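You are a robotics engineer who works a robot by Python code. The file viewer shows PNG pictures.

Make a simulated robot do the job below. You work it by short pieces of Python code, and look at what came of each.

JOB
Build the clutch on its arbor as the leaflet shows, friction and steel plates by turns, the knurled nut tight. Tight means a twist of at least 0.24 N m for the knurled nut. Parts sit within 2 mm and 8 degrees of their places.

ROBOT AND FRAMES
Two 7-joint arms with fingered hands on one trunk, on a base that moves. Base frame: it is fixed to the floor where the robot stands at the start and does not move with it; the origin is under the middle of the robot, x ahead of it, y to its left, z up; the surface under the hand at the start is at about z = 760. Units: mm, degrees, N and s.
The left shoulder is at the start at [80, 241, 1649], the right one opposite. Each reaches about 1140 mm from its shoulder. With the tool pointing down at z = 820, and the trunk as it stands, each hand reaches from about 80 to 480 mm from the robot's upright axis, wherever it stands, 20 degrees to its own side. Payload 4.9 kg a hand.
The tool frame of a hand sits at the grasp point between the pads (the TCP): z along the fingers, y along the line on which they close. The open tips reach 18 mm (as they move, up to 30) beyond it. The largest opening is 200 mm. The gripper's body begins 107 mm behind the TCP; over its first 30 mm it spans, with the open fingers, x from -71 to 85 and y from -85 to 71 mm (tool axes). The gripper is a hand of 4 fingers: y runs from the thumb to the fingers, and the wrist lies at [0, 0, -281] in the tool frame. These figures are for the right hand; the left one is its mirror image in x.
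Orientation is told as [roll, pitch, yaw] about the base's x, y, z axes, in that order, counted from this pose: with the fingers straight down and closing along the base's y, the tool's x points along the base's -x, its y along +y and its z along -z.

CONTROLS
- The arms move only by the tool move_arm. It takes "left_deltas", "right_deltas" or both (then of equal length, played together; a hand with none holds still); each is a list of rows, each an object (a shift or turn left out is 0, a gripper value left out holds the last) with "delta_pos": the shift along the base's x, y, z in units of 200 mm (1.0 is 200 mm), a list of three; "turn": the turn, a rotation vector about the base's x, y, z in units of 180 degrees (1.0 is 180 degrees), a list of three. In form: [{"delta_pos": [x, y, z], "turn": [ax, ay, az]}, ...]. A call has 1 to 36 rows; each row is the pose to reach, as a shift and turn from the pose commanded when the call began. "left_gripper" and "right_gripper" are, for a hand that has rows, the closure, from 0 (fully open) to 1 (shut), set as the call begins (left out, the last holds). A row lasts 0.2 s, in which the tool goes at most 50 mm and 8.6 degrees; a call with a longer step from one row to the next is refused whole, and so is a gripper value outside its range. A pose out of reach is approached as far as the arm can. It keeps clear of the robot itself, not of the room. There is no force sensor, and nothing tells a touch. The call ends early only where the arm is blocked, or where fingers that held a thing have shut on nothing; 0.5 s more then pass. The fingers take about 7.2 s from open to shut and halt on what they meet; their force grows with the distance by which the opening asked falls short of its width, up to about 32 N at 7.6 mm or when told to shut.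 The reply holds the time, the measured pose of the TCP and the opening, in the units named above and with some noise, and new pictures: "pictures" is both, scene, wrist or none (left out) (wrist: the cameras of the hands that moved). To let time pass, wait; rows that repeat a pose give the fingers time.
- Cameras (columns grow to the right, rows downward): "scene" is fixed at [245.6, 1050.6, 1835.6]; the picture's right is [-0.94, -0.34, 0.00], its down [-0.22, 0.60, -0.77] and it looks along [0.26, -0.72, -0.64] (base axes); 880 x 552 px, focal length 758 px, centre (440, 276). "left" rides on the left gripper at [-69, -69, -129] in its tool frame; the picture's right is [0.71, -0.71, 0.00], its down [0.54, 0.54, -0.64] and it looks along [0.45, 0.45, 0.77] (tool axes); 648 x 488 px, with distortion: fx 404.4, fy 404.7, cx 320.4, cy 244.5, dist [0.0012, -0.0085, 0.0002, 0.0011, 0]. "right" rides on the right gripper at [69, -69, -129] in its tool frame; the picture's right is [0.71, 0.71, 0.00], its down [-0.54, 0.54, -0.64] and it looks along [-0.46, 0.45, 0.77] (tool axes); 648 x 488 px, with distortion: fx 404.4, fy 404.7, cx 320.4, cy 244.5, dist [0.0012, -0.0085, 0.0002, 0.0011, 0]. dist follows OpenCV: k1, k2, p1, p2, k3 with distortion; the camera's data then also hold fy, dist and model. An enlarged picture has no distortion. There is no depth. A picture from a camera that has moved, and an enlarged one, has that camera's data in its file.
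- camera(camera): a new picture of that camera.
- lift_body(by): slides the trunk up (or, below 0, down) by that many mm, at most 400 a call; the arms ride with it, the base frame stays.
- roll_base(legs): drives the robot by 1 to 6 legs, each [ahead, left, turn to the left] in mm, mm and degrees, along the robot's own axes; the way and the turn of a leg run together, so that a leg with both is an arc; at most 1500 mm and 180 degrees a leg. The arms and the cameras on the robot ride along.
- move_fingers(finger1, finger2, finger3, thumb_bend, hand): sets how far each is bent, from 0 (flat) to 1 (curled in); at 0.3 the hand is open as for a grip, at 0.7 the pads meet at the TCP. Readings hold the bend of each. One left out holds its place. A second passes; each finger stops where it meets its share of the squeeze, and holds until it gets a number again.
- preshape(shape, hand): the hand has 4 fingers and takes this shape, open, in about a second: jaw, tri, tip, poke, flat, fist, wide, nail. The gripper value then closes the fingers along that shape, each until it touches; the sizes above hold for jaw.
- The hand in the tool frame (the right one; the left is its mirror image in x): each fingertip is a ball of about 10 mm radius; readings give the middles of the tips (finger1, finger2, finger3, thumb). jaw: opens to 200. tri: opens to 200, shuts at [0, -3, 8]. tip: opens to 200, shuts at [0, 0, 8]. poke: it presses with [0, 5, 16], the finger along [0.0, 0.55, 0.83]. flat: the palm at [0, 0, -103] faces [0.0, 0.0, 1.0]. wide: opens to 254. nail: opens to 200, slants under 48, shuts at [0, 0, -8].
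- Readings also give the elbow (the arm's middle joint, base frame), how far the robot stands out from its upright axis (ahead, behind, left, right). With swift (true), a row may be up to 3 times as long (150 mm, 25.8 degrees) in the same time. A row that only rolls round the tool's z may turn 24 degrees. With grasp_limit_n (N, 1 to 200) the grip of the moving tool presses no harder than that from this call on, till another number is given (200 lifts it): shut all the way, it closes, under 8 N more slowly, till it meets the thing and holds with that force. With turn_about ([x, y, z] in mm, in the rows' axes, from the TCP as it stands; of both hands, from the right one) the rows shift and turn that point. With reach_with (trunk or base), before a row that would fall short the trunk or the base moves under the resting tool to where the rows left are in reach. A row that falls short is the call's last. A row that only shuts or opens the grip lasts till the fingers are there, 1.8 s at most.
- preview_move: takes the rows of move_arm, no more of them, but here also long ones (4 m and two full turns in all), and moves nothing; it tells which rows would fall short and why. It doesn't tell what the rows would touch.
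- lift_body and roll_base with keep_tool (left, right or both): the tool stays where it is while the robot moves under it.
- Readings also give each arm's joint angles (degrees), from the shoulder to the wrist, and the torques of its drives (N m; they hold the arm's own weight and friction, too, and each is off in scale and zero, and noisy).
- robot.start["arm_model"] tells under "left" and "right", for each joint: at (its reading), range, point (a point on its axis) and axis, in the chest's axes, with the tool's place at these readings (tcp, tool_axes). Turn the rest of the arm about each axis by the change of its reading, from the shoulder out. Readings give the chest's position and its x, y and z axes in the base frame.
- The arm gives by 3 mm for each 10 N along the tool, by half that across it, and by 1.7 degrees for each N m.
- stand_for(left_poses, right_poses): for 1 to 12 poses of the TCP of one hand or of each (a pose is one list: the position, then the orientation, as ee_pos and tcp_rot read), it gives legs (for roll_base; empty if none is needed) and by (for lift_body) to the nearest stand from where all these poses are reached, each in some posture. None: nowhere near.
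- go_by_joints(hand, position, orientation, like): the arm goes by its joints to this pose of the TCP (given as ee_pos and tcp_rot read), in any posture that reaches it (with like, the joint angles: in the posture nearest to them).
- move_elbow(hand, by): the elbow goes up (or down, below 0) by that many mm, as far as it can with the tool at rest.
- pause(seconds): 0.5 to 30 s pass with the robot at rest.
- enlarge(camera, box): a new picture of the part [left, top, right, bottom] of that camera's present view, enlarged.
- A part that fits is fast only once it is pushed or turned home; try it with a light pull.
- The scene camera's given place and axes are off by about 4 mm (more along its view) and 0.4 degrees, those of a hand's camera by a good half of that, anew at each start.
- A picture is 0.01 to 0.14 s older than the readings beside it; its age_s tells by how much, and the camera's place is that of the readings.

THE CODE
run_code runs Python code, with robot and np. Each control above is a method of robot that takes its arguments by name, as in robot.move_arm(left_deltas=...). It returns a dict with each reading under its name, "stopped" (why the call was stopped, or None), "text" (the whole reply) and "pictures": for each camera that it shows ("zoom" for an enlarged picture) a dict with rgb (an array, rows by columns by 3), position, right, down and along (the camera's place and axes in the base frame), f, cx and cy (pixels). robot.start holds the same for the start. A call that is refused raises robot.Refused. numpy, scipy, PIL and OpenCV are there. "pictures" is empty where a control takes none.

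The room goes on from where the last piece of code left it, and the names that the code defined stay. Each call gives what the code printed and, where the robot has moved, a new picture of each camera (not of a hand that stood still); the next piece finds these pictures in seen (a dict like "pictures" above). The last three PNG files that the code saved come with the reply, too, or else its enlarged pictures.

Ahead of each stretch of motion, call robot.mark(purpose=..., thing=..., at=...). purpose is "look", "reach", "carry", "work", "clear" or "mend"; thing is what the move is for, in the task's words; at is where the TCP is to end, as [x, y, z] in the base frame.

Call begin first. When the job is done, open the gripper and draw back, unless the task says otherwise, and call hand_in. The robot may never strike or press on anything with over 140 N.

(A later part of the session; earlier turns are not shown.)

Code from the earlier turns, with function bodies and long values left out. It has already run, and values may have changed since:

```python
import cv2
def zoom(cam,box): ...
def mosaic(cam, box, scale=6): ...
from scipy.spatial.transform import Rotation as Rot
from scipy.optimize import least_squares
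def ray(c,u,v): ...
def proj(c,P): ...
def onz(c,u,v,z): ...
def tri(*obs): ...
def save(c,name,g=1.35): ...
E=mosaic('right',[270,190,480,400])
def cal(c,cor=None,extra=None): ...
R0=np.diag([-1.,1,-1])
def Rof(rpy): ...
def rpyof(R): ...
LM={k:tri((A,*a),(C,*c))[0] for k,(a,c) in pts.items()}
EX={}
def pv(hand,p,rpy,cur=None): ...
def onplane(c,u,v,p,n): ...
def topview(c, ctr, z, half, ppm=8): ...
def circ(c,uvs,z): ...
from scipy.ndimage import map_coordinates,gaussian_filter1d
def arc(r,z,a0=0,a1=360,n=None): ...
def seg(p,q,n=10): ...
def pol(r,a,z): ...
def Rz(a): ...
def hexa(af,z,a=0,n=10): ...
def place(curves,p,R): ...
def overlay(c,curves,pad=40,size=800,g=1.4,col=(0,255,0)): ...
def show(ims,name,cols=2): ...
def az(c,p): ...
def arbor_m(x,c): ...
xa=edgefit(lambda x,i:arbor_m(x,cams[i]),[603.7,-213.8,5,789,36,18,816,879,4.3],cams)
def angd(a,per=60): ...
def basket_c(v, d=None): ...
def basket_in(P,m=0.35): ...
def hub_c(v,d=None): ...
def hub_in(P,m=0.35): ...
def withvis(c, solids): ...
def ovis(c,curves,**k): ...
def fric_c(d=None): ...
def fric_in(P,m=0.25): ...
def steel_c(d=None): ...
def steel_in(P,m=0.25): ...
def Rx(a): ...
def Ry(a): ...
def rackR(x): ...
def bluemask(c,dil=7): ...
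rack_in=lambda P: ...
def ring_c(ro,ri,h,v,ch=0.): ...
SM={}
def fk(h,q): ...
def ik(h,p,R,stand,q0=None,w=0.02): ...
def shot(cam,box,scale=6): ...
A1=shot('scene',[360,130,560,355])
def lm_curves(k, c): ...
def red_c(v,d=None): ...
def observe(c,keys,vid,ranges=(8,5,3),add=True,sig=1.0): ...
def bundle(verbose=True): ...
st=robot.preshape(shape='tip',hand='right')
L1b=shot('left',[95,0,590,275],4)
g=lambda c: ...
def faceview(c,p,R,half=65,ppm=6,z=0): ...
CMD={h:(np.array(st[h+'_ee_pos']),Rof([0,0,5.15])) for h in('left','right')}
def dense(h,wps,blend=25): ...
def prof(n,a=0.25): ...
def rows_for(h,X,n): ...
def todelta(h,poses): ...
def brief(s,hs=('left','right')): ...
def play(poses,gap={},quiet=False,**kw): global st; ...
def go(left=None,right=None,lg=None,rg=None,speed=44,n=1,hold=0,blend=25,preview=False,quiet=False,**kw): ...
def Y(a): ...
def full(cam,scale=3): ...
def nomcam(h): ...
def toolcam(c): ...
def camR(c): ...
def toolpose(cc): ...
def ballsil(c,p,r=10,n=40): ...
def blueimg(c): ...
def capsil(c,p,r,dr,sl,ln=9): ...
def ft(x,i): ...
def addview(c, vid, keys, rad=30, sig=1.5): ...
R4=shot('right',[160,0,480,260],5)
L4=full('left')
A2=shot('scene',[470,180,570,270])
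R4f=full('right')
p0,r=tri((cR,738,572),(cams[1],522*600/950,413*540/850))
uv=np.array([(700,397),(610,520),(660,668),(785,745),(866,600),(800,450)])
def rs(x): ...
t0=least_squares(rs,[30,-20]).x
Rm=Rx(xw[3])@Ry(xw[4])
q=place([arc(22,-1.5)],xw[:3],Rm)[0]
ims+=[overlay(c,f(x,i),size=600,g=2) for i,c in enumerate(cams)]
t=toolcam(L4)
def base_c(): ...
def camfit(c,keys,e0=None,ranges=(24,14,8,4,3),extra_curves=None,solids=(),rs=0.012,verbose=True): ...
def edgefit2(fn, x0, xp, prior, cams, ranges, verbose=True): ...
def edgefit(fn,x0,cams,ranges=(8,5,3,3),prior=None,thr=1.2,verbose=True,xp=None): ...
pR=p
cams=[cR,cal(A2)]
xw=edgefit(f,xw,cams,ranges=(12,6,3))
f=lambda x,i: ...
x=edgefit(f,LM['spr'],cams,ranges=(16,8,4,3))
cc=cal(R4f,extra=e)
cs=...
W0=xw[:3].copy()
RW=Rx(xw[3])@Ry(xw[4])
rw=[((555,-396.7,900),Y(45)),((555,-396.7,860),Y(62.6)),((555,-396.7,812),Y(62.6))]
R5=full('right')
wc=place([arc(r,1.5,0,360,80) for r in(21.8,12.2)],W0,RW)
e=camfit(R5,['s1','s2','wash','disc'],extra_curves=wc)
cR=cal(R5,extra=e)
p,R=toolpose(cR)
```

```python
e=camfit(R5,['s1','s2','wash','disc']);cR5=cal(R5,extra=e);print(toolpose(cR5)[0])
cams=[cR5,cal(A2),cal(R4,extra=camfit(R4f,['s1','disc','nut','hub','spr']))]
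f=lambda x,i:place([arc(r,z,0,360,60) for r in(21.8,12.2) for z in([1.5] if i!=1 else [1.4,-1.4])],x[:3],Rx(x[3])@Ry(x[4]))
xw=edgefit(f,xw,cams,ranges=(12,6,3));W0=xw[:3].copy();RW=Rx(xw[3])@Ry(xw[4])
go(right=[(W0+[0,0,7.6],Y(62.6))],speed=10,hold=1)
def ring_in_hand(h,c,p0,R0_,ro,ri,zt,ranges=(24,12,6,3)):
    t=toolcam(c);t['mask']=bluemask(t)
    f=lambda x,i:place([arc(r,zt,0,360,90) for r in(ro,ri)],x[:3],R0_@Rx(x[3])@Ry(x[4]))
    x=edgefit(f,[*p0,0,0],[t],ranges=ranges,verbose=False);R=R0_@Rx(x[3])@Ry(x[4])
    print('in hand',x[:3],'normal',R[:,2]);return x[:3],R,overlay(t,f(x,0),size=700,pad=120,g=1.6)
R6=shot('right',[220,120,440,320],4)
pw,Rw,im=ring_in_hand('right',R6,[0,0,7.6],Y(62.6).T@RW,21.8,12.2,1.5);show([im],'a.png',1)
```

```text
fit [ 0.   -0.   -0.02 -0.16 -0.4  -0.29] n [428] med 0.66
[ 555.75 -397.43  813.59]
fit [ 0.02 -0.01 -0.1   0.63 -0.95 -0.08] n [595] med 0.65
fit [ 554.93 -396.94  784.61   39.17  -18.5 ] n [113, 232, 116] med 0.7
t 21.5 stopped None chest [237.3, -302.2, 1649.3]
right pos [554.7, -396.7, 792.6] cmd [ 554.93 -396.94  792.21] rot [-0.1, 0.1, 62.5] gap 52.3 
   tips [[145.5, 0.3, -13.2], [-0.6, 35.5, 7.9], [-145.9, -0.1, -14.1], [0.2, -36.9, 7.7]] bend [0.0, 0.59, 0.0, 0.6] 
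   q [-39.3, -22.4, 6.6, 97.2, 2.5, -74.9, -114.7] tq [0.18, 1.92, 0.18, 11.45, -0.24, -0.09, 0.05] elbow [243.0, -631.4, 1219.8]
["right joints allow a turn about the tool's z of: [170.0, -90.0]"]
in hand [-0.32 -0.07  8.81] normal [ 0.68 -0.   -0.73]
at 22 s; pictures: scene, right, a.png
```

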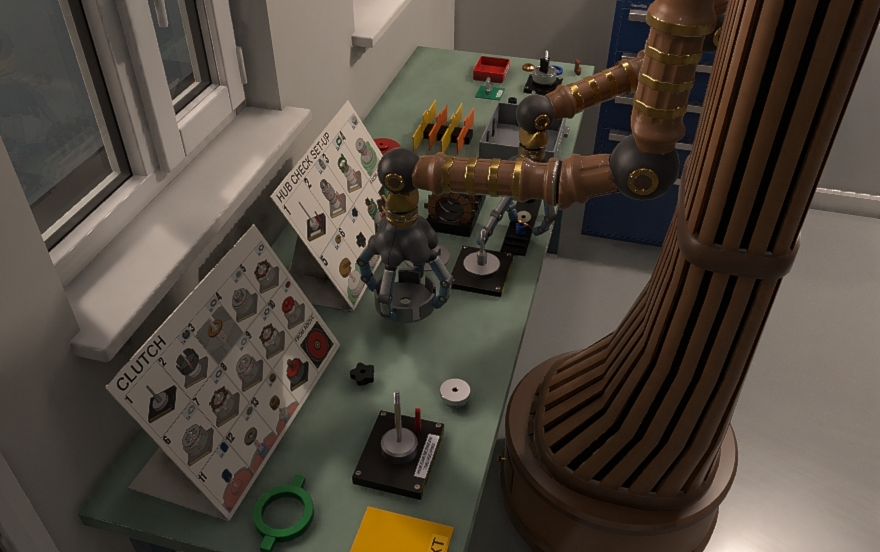

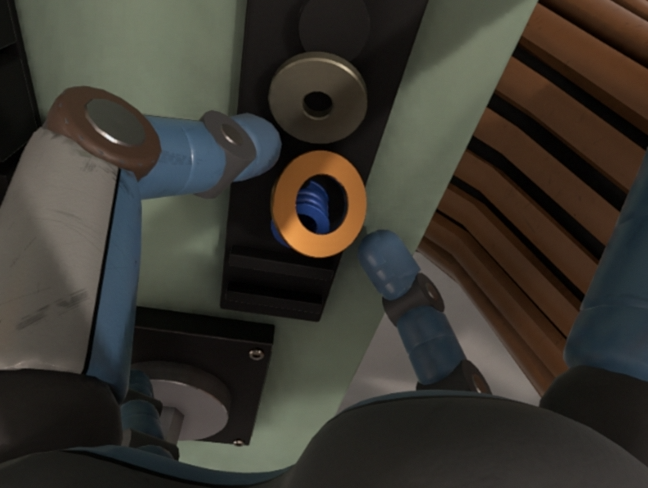

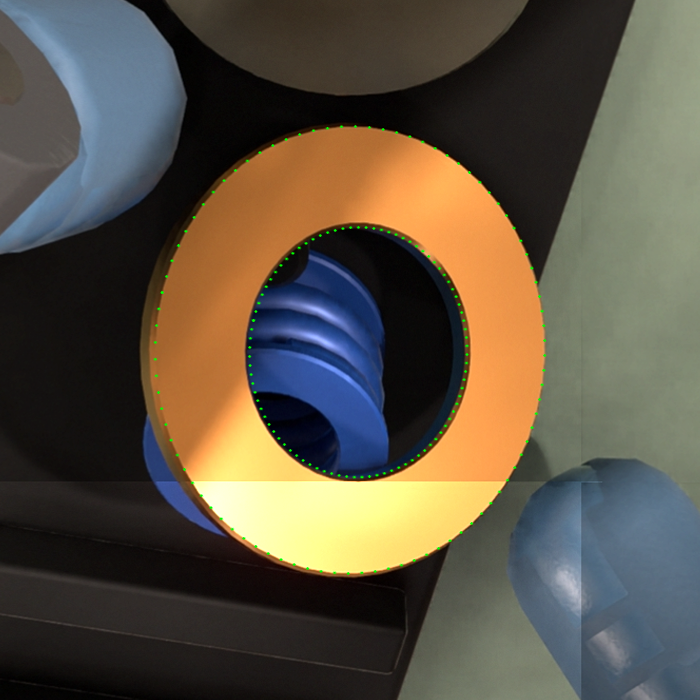

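```python
go(right=[(W0+[0,0,6.8],Y(62.6))],rg=0,hold=5,grasp_limit_n=5)
ims=[]
R6=shot('right',[220,120,440,320],4);pw,Rw,im=ring_in_hand('right',R6,pw,Rw,21.8,12.2,1.5);ims.append(im)
show(ims,'a.png',1)
```

```text
t 23.5 stopped None chest [237.2, -302.2, 1649.3]
right pos [554.5, -396.5, 791.0] cmd [ 554.93 -396.94  791.41] rot [-0.2, 0.0, 62.5] gap 40.6 
   tips [[122.4, 0.0, 2.8], [-0.5, 30.0, 8.7], [-122.8, -0.1, 2.6], [-0.3, -29.0, 8.7]] bend [0.22, 0.62, 0.22, 0.62] 
   q [-39.3, -22.4, 6.5, 97.1, 2.5, -74.7, -114.7] tq [0.64, 2.66, -0.02, 11.45, -0.21, 0.1, 0.02] elbow [243.0, -631.4, 1219.8]
["right joints allow a turn about the tool's z of: [170.0, -90.0]"]
in hand [0.74 0.77 5.39] normal [ 0.68  0.05 -0.73]
at 24 s; pictures: scene, right, a.png
```

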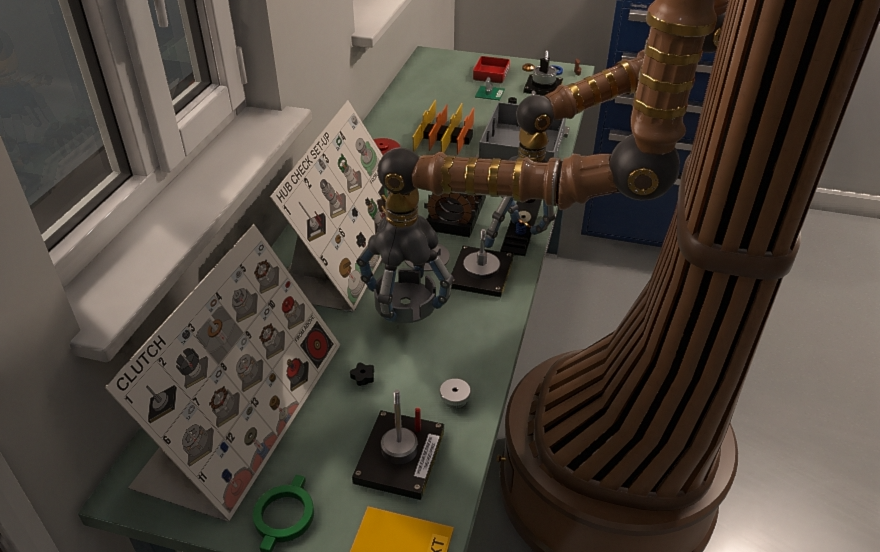

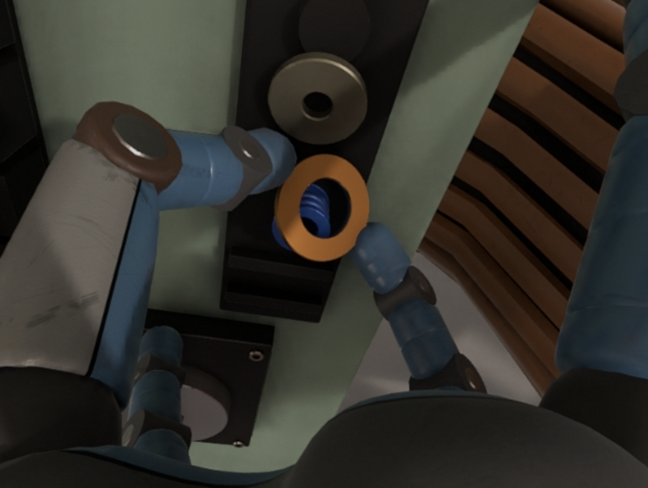

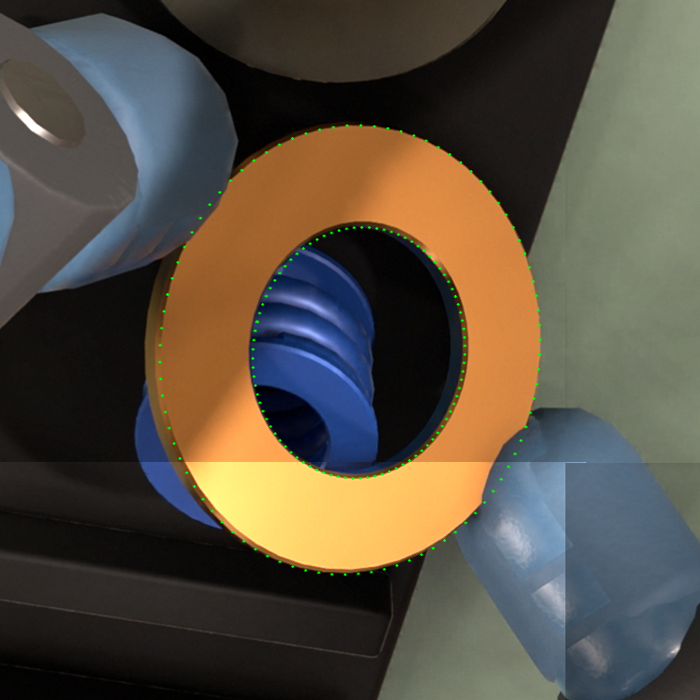

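```python
def ring_in_hand(h,c,p0,R0_,ro,ri,zt,ranges=(24,12,6,3)):
    t=toolcam(c);t['mask']=bluemask(t,15)
    v=(t['position']-np.array(p0))@R0_;v=np.degrees(np.arctan2(v[1],v[0]))
    cs=[arc(ro,zt-.3,v+95,v+265,60),arc(ro,-zt+.3,v-85,v+85,60),arc(ri,zt-.3,v-80,v+80,40),arc(ri+.3,zt,v+100,v+260,40)]
    f=lambda x,i:place(cs,x[:3],R0_@Rx(x[3])@Ry(x[4]))
    x=edgefit(f,[*p0,0,0],[t],ranges=ranges,verbose=False);R=R0_@Rx(x[3])@Ry(x[4])
    print('in hand',x[:3],'normal',R[:,2]);return x[:3],R,overlay(t,f(x,0),size=700,pad=120,g=1.6)
pw,Rw,im=ring_in_hand('right',R6,pw,Rw,22,12,1.5);ims=[im]
go(right=[(W0+[0,0,31],Y(62.6))],speed=8)
R7=shot('right',[220,120,440,320],4);pw,Rw,im=ring_in_hand('right',R7,pw,Rw,22,12,1.5);ims.append(im)
show(ims,'a.png')
```

```text
in hand [-0.13  1.52  7.13] normal [ 0.66  0.04 -0.75]
t 24.6 stopped None chest [237.1, -302.2, 1649.3]
right pos [556.6, -396.1, 817.0] cmd [ 554.93 -396.94  815.61] rot [-0.2, 0.0, 62.5] gap 40.6 
   tips [[122.4, 0.0, 2.8], [-0.5, 30.0, 8.7], [-120.4, 0.1, 3.1], [-0.3, -29.0, 8.7]] bend [0.22, 0.62, 0.22, 0.62] 
   q [-39.2, -23.3, 6.6, 101.3, 2.5, -78.0, -114.6] tq [0.61, 2.96, 0.74, 11.65, -0.22, 0.05, -0.08] elbow [239.6, -635.0, 1222.2]
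["right joints allow a turn about the tool's z of: [160.0, -90.0]"]
in hand [-0.26  1.66  7.53] normal [ 0.66  0.03 -0.75]
at 25 s; pictures: scene, right, a.png
```

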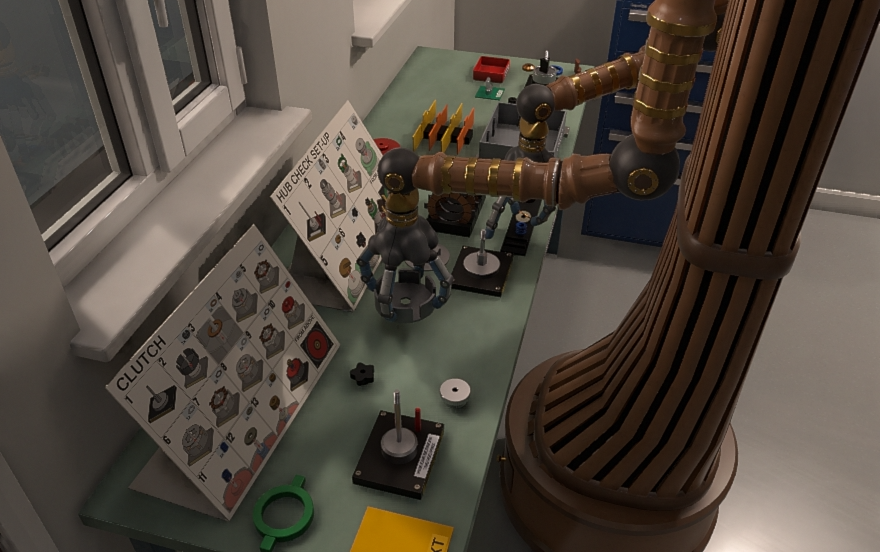

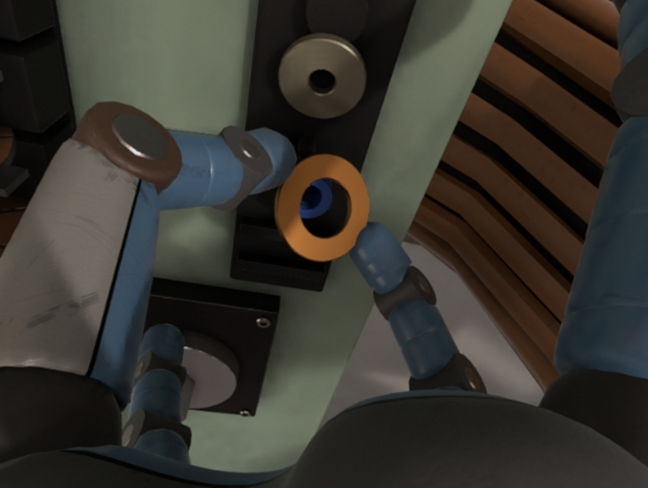

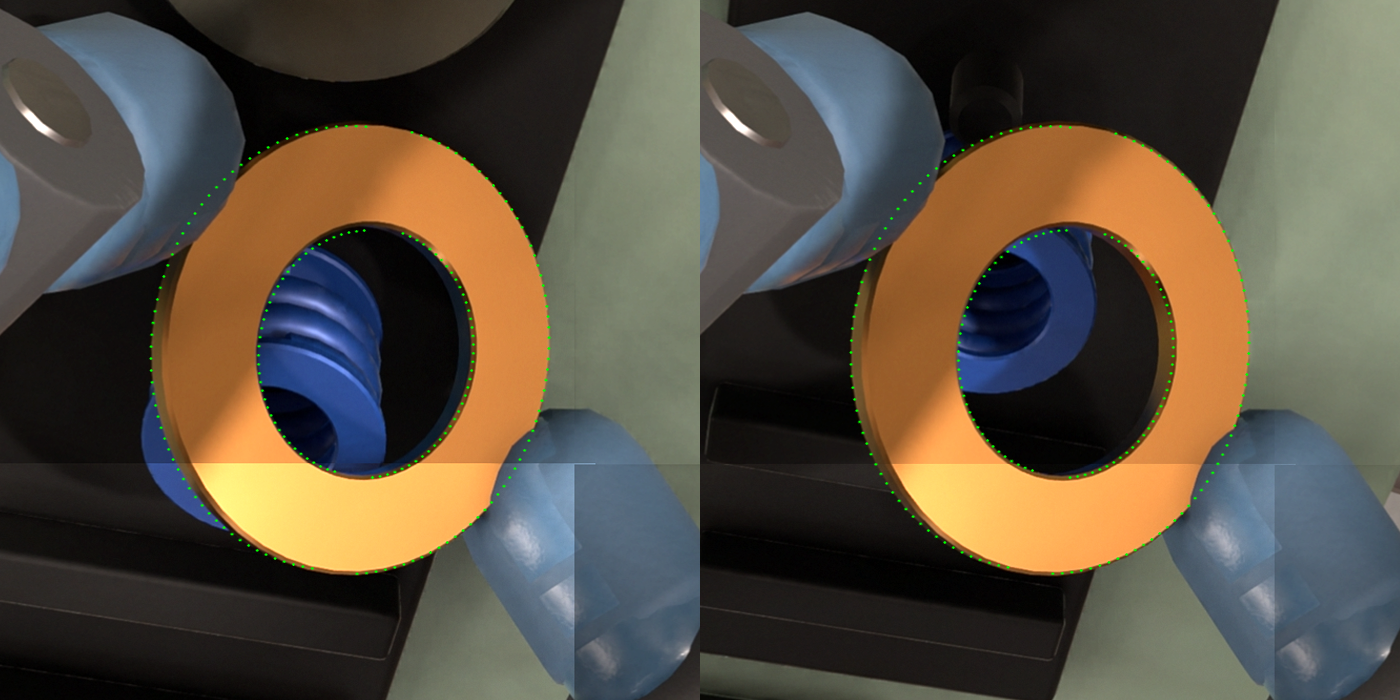

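```python
def part_in_hand(c,cf,inside,p0,R0_,ranges=(24,12,6,3,3),solids=()):
    t=toolcam(c);t['mask']=bluemask(t,15);p,R=np.array(p0,float),R0_
    for rg in(ranges[:2],ranges[2:]):
        v=(t['position']-p)@R;v=np.degrees(np.arctan2(v[1],v[0]));cs=cf(v);Rr_=R
        vv=withvis(t,[(inside,p,R)]+list(solids))['vis'](np.concatenate([q[1:-1] for q in place(cs,p,R)]));t2=dict(t,vis=lambda P:vv)
        f=lambda x,i:place(cs,x[:3],Rr_@Rx(x[3])@Ry(x[4])@Rz(x[5]))
        x=edgefit(f,[*p,0,0,0],[t2],ranges=rg,verbose=False);p,R=x[:3],Rr_@Rx(x[3])@Ry(x[4])@Rz(x[5])
    print('in hand',p,'rpy',Rot.from_matrix(R0@R).as_euler('xyz',degrees=True))
    return p,R,ovis(withvis(t,[(inside,p,R)]),place(cs,p,R),size=900,g=1.6)
pb,Rb,im=part_in_hand(L4,basket_c,basket_in,[0,0,28],R0@Rz(45))
robot.mark(purpose='carry',thing='basket',at=[603.9,-212,920])
lw=[((700,-10,900),Y(-1.35)),((670,-70,935),Y(5)),((603.9,-212,935),Y(20)),((603.9,-212,920),Y(20))]
rw=[((595,-485,825),Y(80))]
go(left=lw,right=rw,speed=36,preview=True)
go(left=lw,right=rw,speed=36,hold=1)
```

```text
in hand [-0.3  -0.06 27.68] rpy [-0.25 -0.23 45.04]
11 rows every row is in reach
left fingertips at the last pose, as now bent (base frame): [[667.0, -190.0, 911.0], [580.0, -149.0, 911.0], [539.0, -236.0, 911.0], [626.0, -277.0, 911.0]]
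right fingertips at the last pose, as now bent (base frame): [[574.0, -605.0, 822.0], [566.0, -480.0, 817.0], [617.0, -366.0, 822.0], [624.0, -490.0, 817.0]]
t 28.2 stopped None chest [236.4, -302.8, 1649.8]
left pos [602.7, -211.4, 921.0] cmd [ 603.9 -212.   920. ] rot [0.1, 0.0, 20.0] gap 115.8 
   tips [[-67.5, -0.3, 7.7], [0.5, 68.1, 7.7], [68.1, -0.7, 7.9], [-0.1, -68.1, 7.9]] bend [0.47, 0.47, 0.47, 0.47] 
   q [-18.6, -14.5, -10.3, 109.4, -2.7, -95.1, 133.3] tq [-0.36, 13.58, -1.86, 15.81, 0.11, 0.15, 0.08] elbow [221.1, -45.6, 1207.6]
right pos [595.4, -485.8, 824.8] cmd [ 595. -485.  825.] rot [0.0, 0.0, 80.1] gap 40.6 
   tips [[122.4, 0.0, 2.8], [-0.5, 30.0, 8.7], [-120.4, 0.1, 3.1], [-0.3, -29.0, 8.7]] bend [0.22, 0.62, 0.22, 0.62] 
   q [-43.1, -25.7, 20.5, 102.5, 8.8, -78.3, -142.3] tq [0.47, 0.69, 1.68, 11.55, -0.14, 0.14, -0.07] elbow [242.5, -665.3, 1227.7]
["left joints allow a turn about the tool's z of: [330.0, -40.0]", "right joints allow a turn about the tool's z of: [200.0, -70.0]"]
at 28 s; pictures: scene, right, left
```

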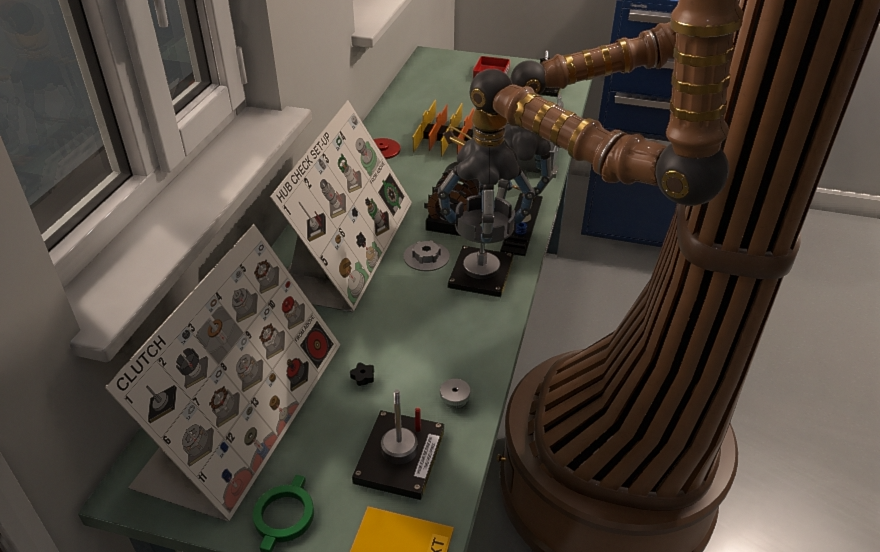

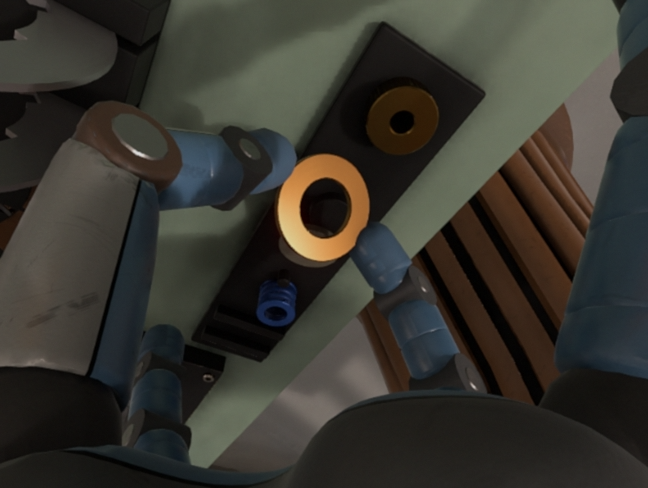

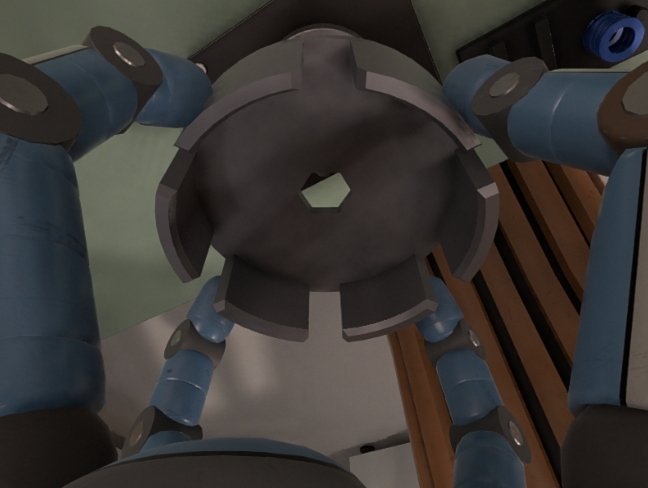

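```python
AX=LM['disc'][:2].copy();ZD=LM['disc'][2]
go(left=[((*AX,854),Y(20))],speed=22,hold=1)
def shaft_c(c,z0,z1=None,r=4.8):
    v=az(c,AX);zt=LM['arbtop'][2];z1=z1 or zt-32
    return place([seg(pol(r,v+s,z0),pol(r,v+s,z1),30) for s in(-90,90)]+[seg(pol(5,v+s,zt-27),pol(5,v+s,zt-2),30) for s in(-90,90)]+[arc(4.05,zt,0,360,50)],(*AX,0),0)
def part_world(cams,cf,inside,p0,R0_,ranges=(12,6,3,3),solids=(),prior=None):
    p,R=np.array(p0,float),R0_
    for rg in(ranges[:2],ranges[2:]):
        cc=[];css=[];Rr_=R
        for t in cams:
            v=(t['position']-p)@R;v=np.degrees(np.arctan2(v[1],v[0]));cs=cf(v);css.append(cs)
            vv=withvis(t,[(inside,p,R)]+list(solids))['vis'](np.concatenate([q[1:-1] for q in place(cs,p,R)]))
            cc.append(dict(t,vis=(lambda P,vv=vv:vv),mask=bluemask(t,9)))
        f=lambda x,i:place(css[i],x[:3],Rx(x[3])@Ry(x[4])@Rz(x[5])@Rr_)
        x=edgefit(f,[*p,0,0,0],cc,ranges=rg,verbose=False,prior=prior);p,R=x[:3],Rx(x[3])@Ry(x[4])@Rz(x[5])@Rr_
    print('world',p,'off axis',p[:2]-AX,'tilt',np.degrees(R[:2,2]),'yaw',np.degrees(np.arctan2(R[1,0],R[0,0])).round(2))
    return p,R,[ovis(withvis(t,[(inside,p,R)]+list(solids)),place(cs,p,R),size=800,g=1.6) for t,cs in zip(cams,css)]
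L5=full('left');A4=shot('scene',[435,195,535,300])
pb,Rb,im=part_in_hand(L5,basket_c,basket_in,pb,Rb)
e=camfit(L5,['spr'],extra_curves=shaft_c(cal(L5),836));cL=cal(L5,extra=e);p,R=toolpose(cL);print(p,rpyof(R));print('basket',p+R@pb,p[:2]+(R@pb)[:2]-AX)
_,_,ims=part_world([cL,cal(A4)],basket_c,basket_in,p+R@pb,R@Rb)
show(ims+[overlay(cL,shaft_c(cL,836))],'a.png')
```

```text
t 29.4 stopped None chest [236.6, -302.9, 1649.8]
left pos [603.9, -211.1, 852.5] cmd [ 603.88 -212.05  854.  ] rot [0.2, 0.0, 20.0] gap 115.8 
   tips [[-67.5, -0.3, 7.7], [0.5, 68.1, 7.7], [68.1, -0.7, 7.9], [-0.1, -68.1, 7.9]] bend [0.47, 0.47, 0.47, 0.47] 
   q [-17.9, -13.6, -10.6, 99.1, -2.6, -85.8, 133.3] tq [-0.55, 11.93, -2.39, 15.57, 0.14, 0.29, 0.16] elbow [227.9, -47.6, 1206.6]
["left joints allow a turn about the tool's z of: [320.0, -40.0]"]
in hand [-0.2  -0.1  27.75] rpy [ 0.07 -0.17 45.17]
fit [ 0.   -0.   -0.   -1.14  0.96  0.92] n [143] med 0.25
[ 602.67 -211.37  853.95] [ 0.1  -0.   19.98]
basket [ 602.87 -211.35  826.19] [-1.01  0.71]
world [ 602.55 -211.21  825.65] off axis [-1.33  0.84] tilt [ 0.36 -0.39] yaw 65.13
at 29 s; pictures: scene, left, a.png
```

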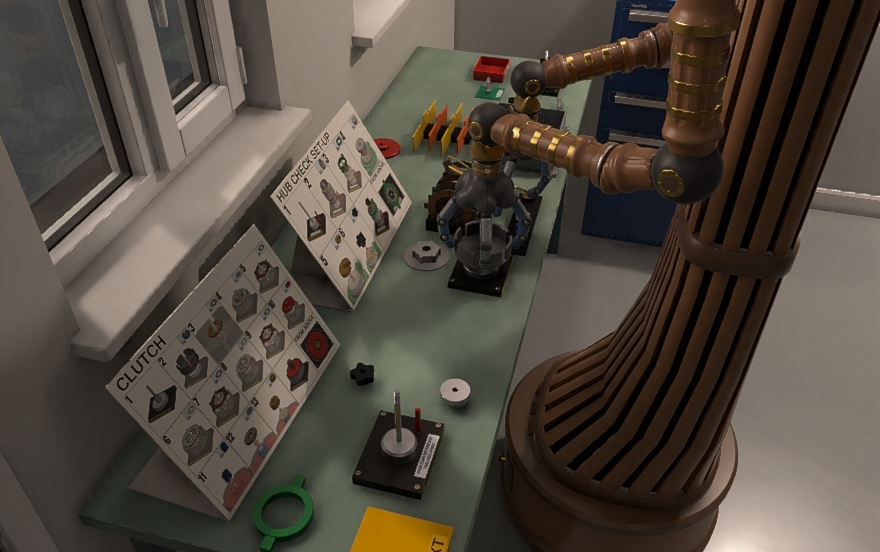

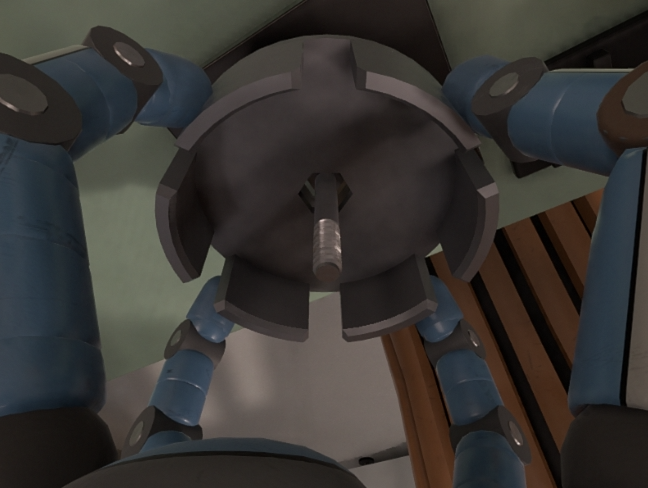

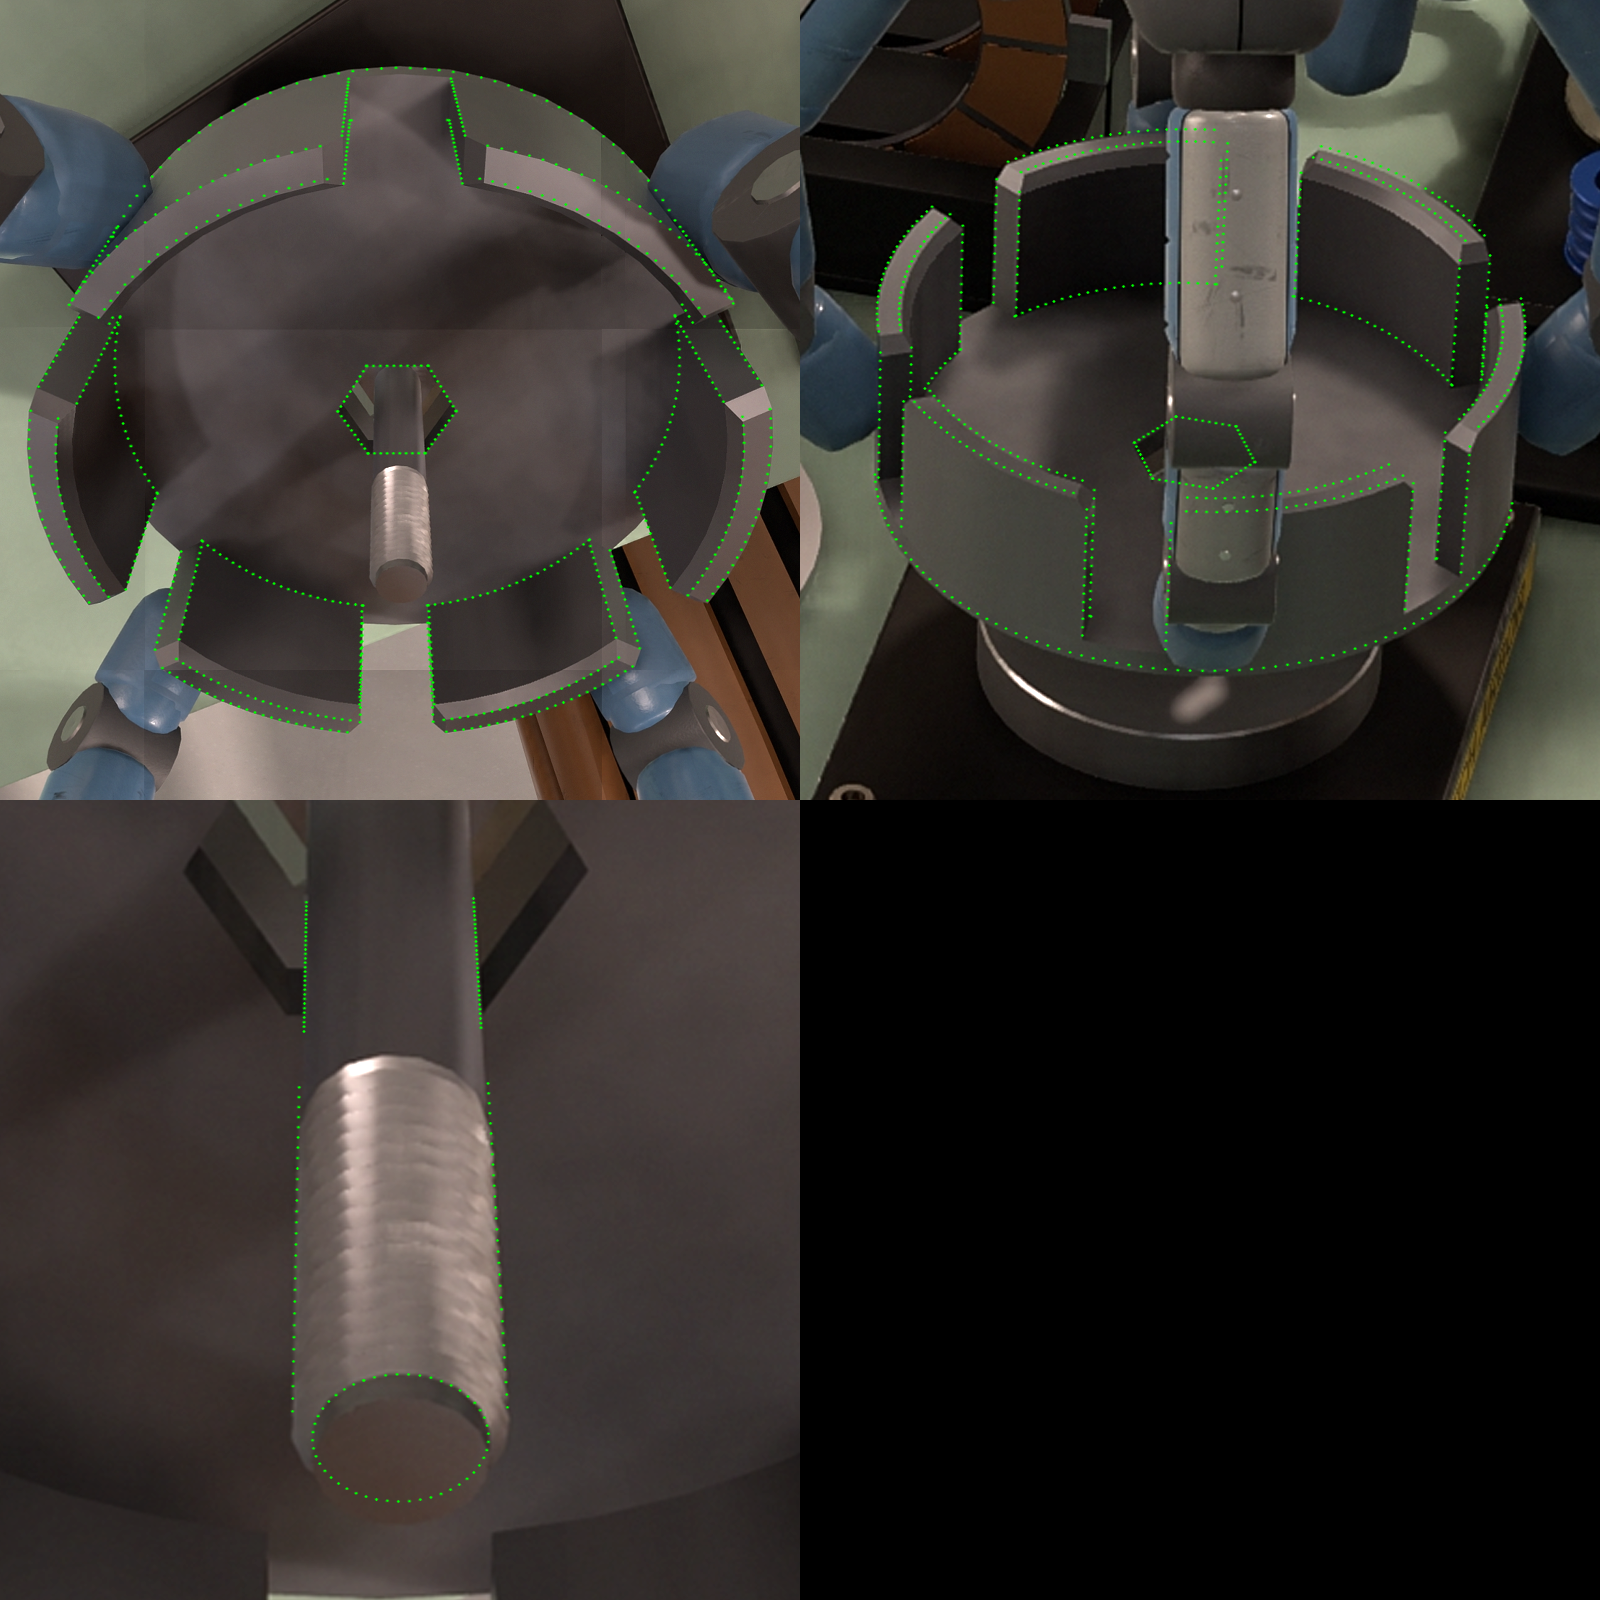

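```python
def rect(a,b,z,n=50):
    q=[(a,b,z),(-a,b,z),(-a,-b,z),(a,-b,z)];return [seg(q[i],q[(i+1)%4],n) for i in range(4)]
def base_m(x,c):
    a,b,zt,yw,zb=x;top=rect(a-.2,b-.2,zt);bot=rect(a,b,zb);d=(c['position']-[*AX,0])@Rz(5)
    front=[d[1]>70,d[0]<-60,d[1]<-70,d[0]>60]
    return place([bot[i] if front[i] else top[i] for i in range(4)],(*AX,0),yw)
cams=[cal(A1),cal(L1b,extra=EX['l2']),cal(E,extra=EX['r0'])]
BP=edgefit(lambda x,i:base_m(x,cams[i]),[60,70,777,4.9,761],cams)
base_c=lambda c:base_m(BP,c)
def shaft_m(x,c,z0):
    zt,ch,rt,r,rs,lt=x;v=az(c,AX)
    return place([seg(pol(rs,v+s,z0),pol(rs,v+s,zt-32),20) for s in(-90,90)]+[seg(pol(r,v+s,zt-26),pol(r,v+s,zt-2),30) for s in(-90,90)]+[arc(rt,zt,0,360,60),arc(r,zt-ch,v-75,v+75,30),arc(r,zt-lt,v-70,v+70,30)],(*AX,0),0)
SH=edgefit(lambda x,i:shaft_m(x,cams[i],826),[LM['arbtop'][2],1,4.05,5,4.8,28],cams)
shaft_c=lambda c,z0=836:shaft_m(SH,c,z0)
xa2=edgefit(lambda x,i:arbor_m(x,cams[i]),[*AX,5,ZD,*xa[4:]],cams)
def held_solid(inside,p,R): return (lambda P:inside(P,-1.5),p,R)
for it in range(2):
    e=camfit(L5,['spr'],e0=e,extra_curves=shaft_c(cal(L5))+base_c(cal(L5)),solids=[held_solid(basket_in,p+R@pb,R@Rb)],ranges=(14,8,4,3));cL=cal(L5,extra=e);p,R=toolpose(cL);print(p,rpyof(R));print('basket',p+R@pb,p[:2]+(R@pb)[:2]-AX)
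_=part_world([cal(A4)],basket_c,basket_in,p+R@pb,R@Rb,prior=[5,5,.02,.02,.02,5])
show([overlay(c,base_c(c)+shaft_c(c)) for c in cams[:2]+[cL]]+[overlay(cL,shaft_c(cL))],'a.png')
```

```text
fit [ 59.82  69.87 775.94   4.95 761.88] n [189, 192, 187] med 0.45
fit [880.04  -0.32   4.54   4.88   4.8   31.97] n [186, 190, 181] med 0.46
fit [ 603.89 -212.05    4.99  790.22   40.05   19.99  817.69  880.69    4.78] n [361, 361, 323] med 0.24
fit [-0.01  0.   -0.   -1.43  1.09 -0.65] n [223] med 0.5
[ 602.39 -211.26  852.37] [ 0.1   0.   19.98]
basket [ 602.59 -211.24  824.62] [-1.3   0.81]
fit [-0.    0.   -0.   -1.43  1.09 -0.65] n [222] med 0.49
[ 602.38 -211.26  852.37] [ 0.1   0.   19.98]
basket [ 602.58 -211.24  824.62] [-1.3   0.81]
world [ 602.68 -211.13  824.61] off axis [-1.2   0.92] tilt [ 0.03 -0.3 ] yaw 65.2
at 29 s; pictures: a.png
```

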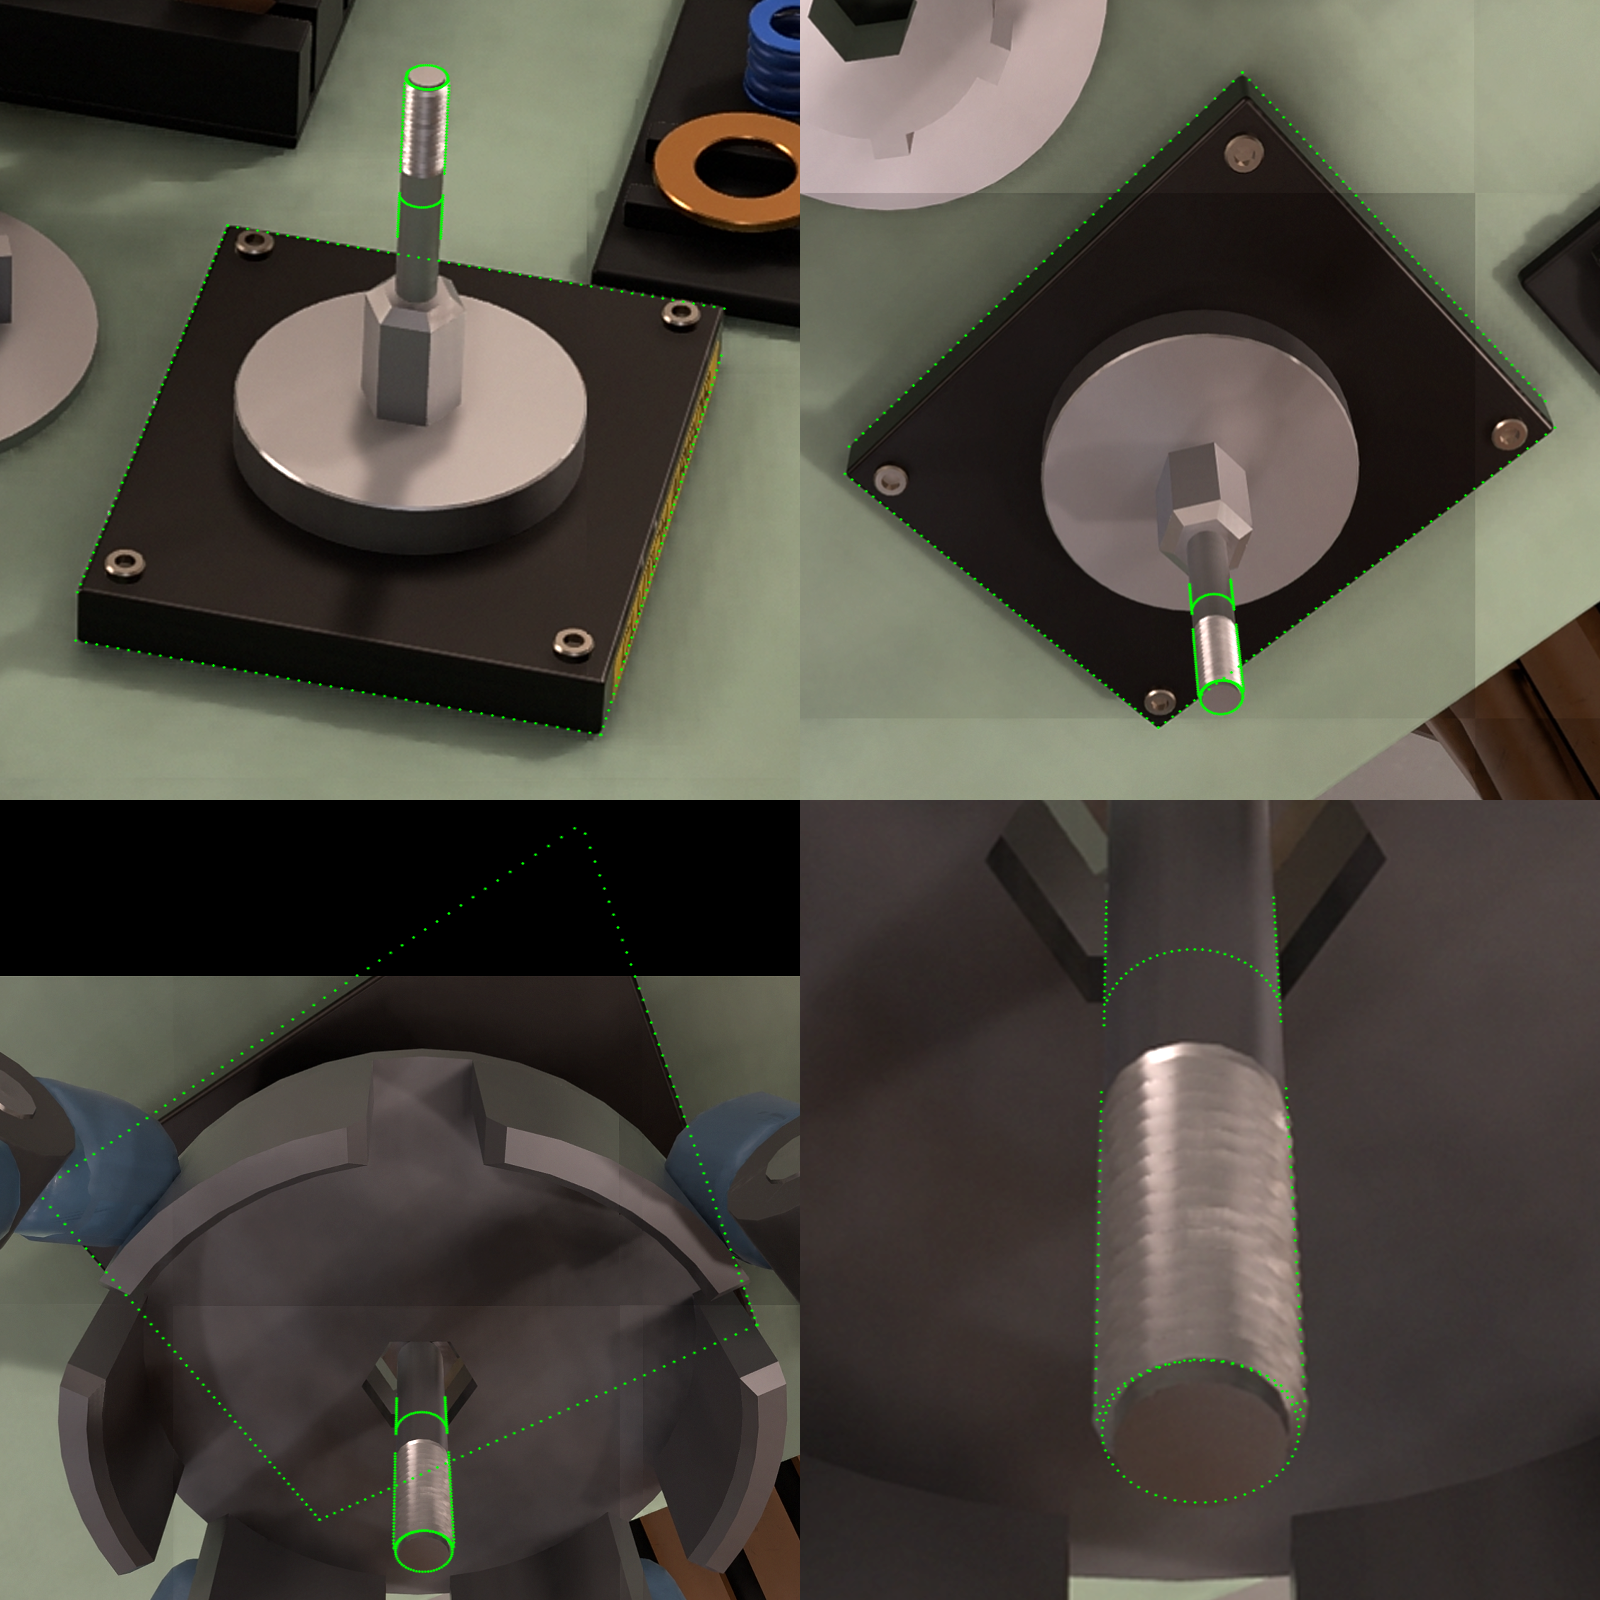

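```python
SH=np.array([880.7,1,4.05,4.9,4.8,24.5])
def shaft_m(x,c,z0):
    zt,ch,rt,r,rs,lt=x;v=az(c,AX)
    return place(([seg(pol(rs,v+s,z0),pol(rs,v+s,zt-26),20) for s in(-90,90)] if z0<zt-30 else [])+[seg(pol(r,v+s,max(z0,zt-24)),pol(r,v+s,zt-2),30) for s in(-90,90)]+[arc(rt,zt,0,360,60),arc(r,zt-ch,v-75,v+75,30)],(*AX,0),0)
o=np.array([1.25,-0.85])
robot.mark(purpose='carry',thing='basket',at=[603.9,-212,818])
go(left=[((*(AX+o),852),Y(19.9)),((*(AX+o),818.5),Y(19.9))],speed=6,blend=2)
L6=full('left');A5=shot('scene',[435,205,535,305])
pb,Rb,im=part_in_hand(L6,basket_c,basket_in,pb,Rb)
e=camfit(L6,[],extra_curves=shaft_c(cal(L6),826)+base_c(cal(L6)),solids=[held_solid(basket_in,(*AX,ZD),5)],ranges=(14,8,4,3));cL=cal(L6,extra=e);p,R=toolpose(cL);print(p,rpyof(R));print('basket',p+R@pb)
_,_,ims=part_world([cL,cal(A5)],basket_c,basket_in,p+R@pb,R@Rb);show(ims,'a.png')
```

```text
t 31.5 stopped None chest [236.5, -302.8, 1649.8]
left pos [603.9, -212.7, 818.7] cmd [ 605.13 -212.9   818.5 ] rot [0.1, 0.0, 20.0] gap 115.8 
   tips [[-67.5, -0.3, 7.7], [0.5, 68.1, 7.7], [68.1, -0.7, 7.9], [-0.1, -68.1, 7.9]] bend [0.47, 0.47, 0.47, 0.47] 
   q [-17.6, -12.5, -10.8, 93.5, -2.5, -81.1, 133.5] tq [-0.48, 11.27, -2.51, 14.84, 0.39, 0.14, 0.12] elbow [234.6, -51.6, 1204.5]
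["left joints allow a turn about the tool's z of: [320.0, -40.0]"]
in hand [-0.26 -0.07 27.74] rpy [ 0.08 -0.16 45.11]
fit [ 0.01 -0.01 -0.    0.67  0.56  0.42] n [167] med 0.52
[ 605.17 -213.14  818.49] [ 0.12 -0.06 20.01]
basket [ 605.45 -213.05  790.75]
world [ 605.01 -212.91  790.36] off axis [ 1.13 -0.86] tilt [-0.05 -0.36] yaw 65.09
at 31 s; pictures: scene, left, a.png
```

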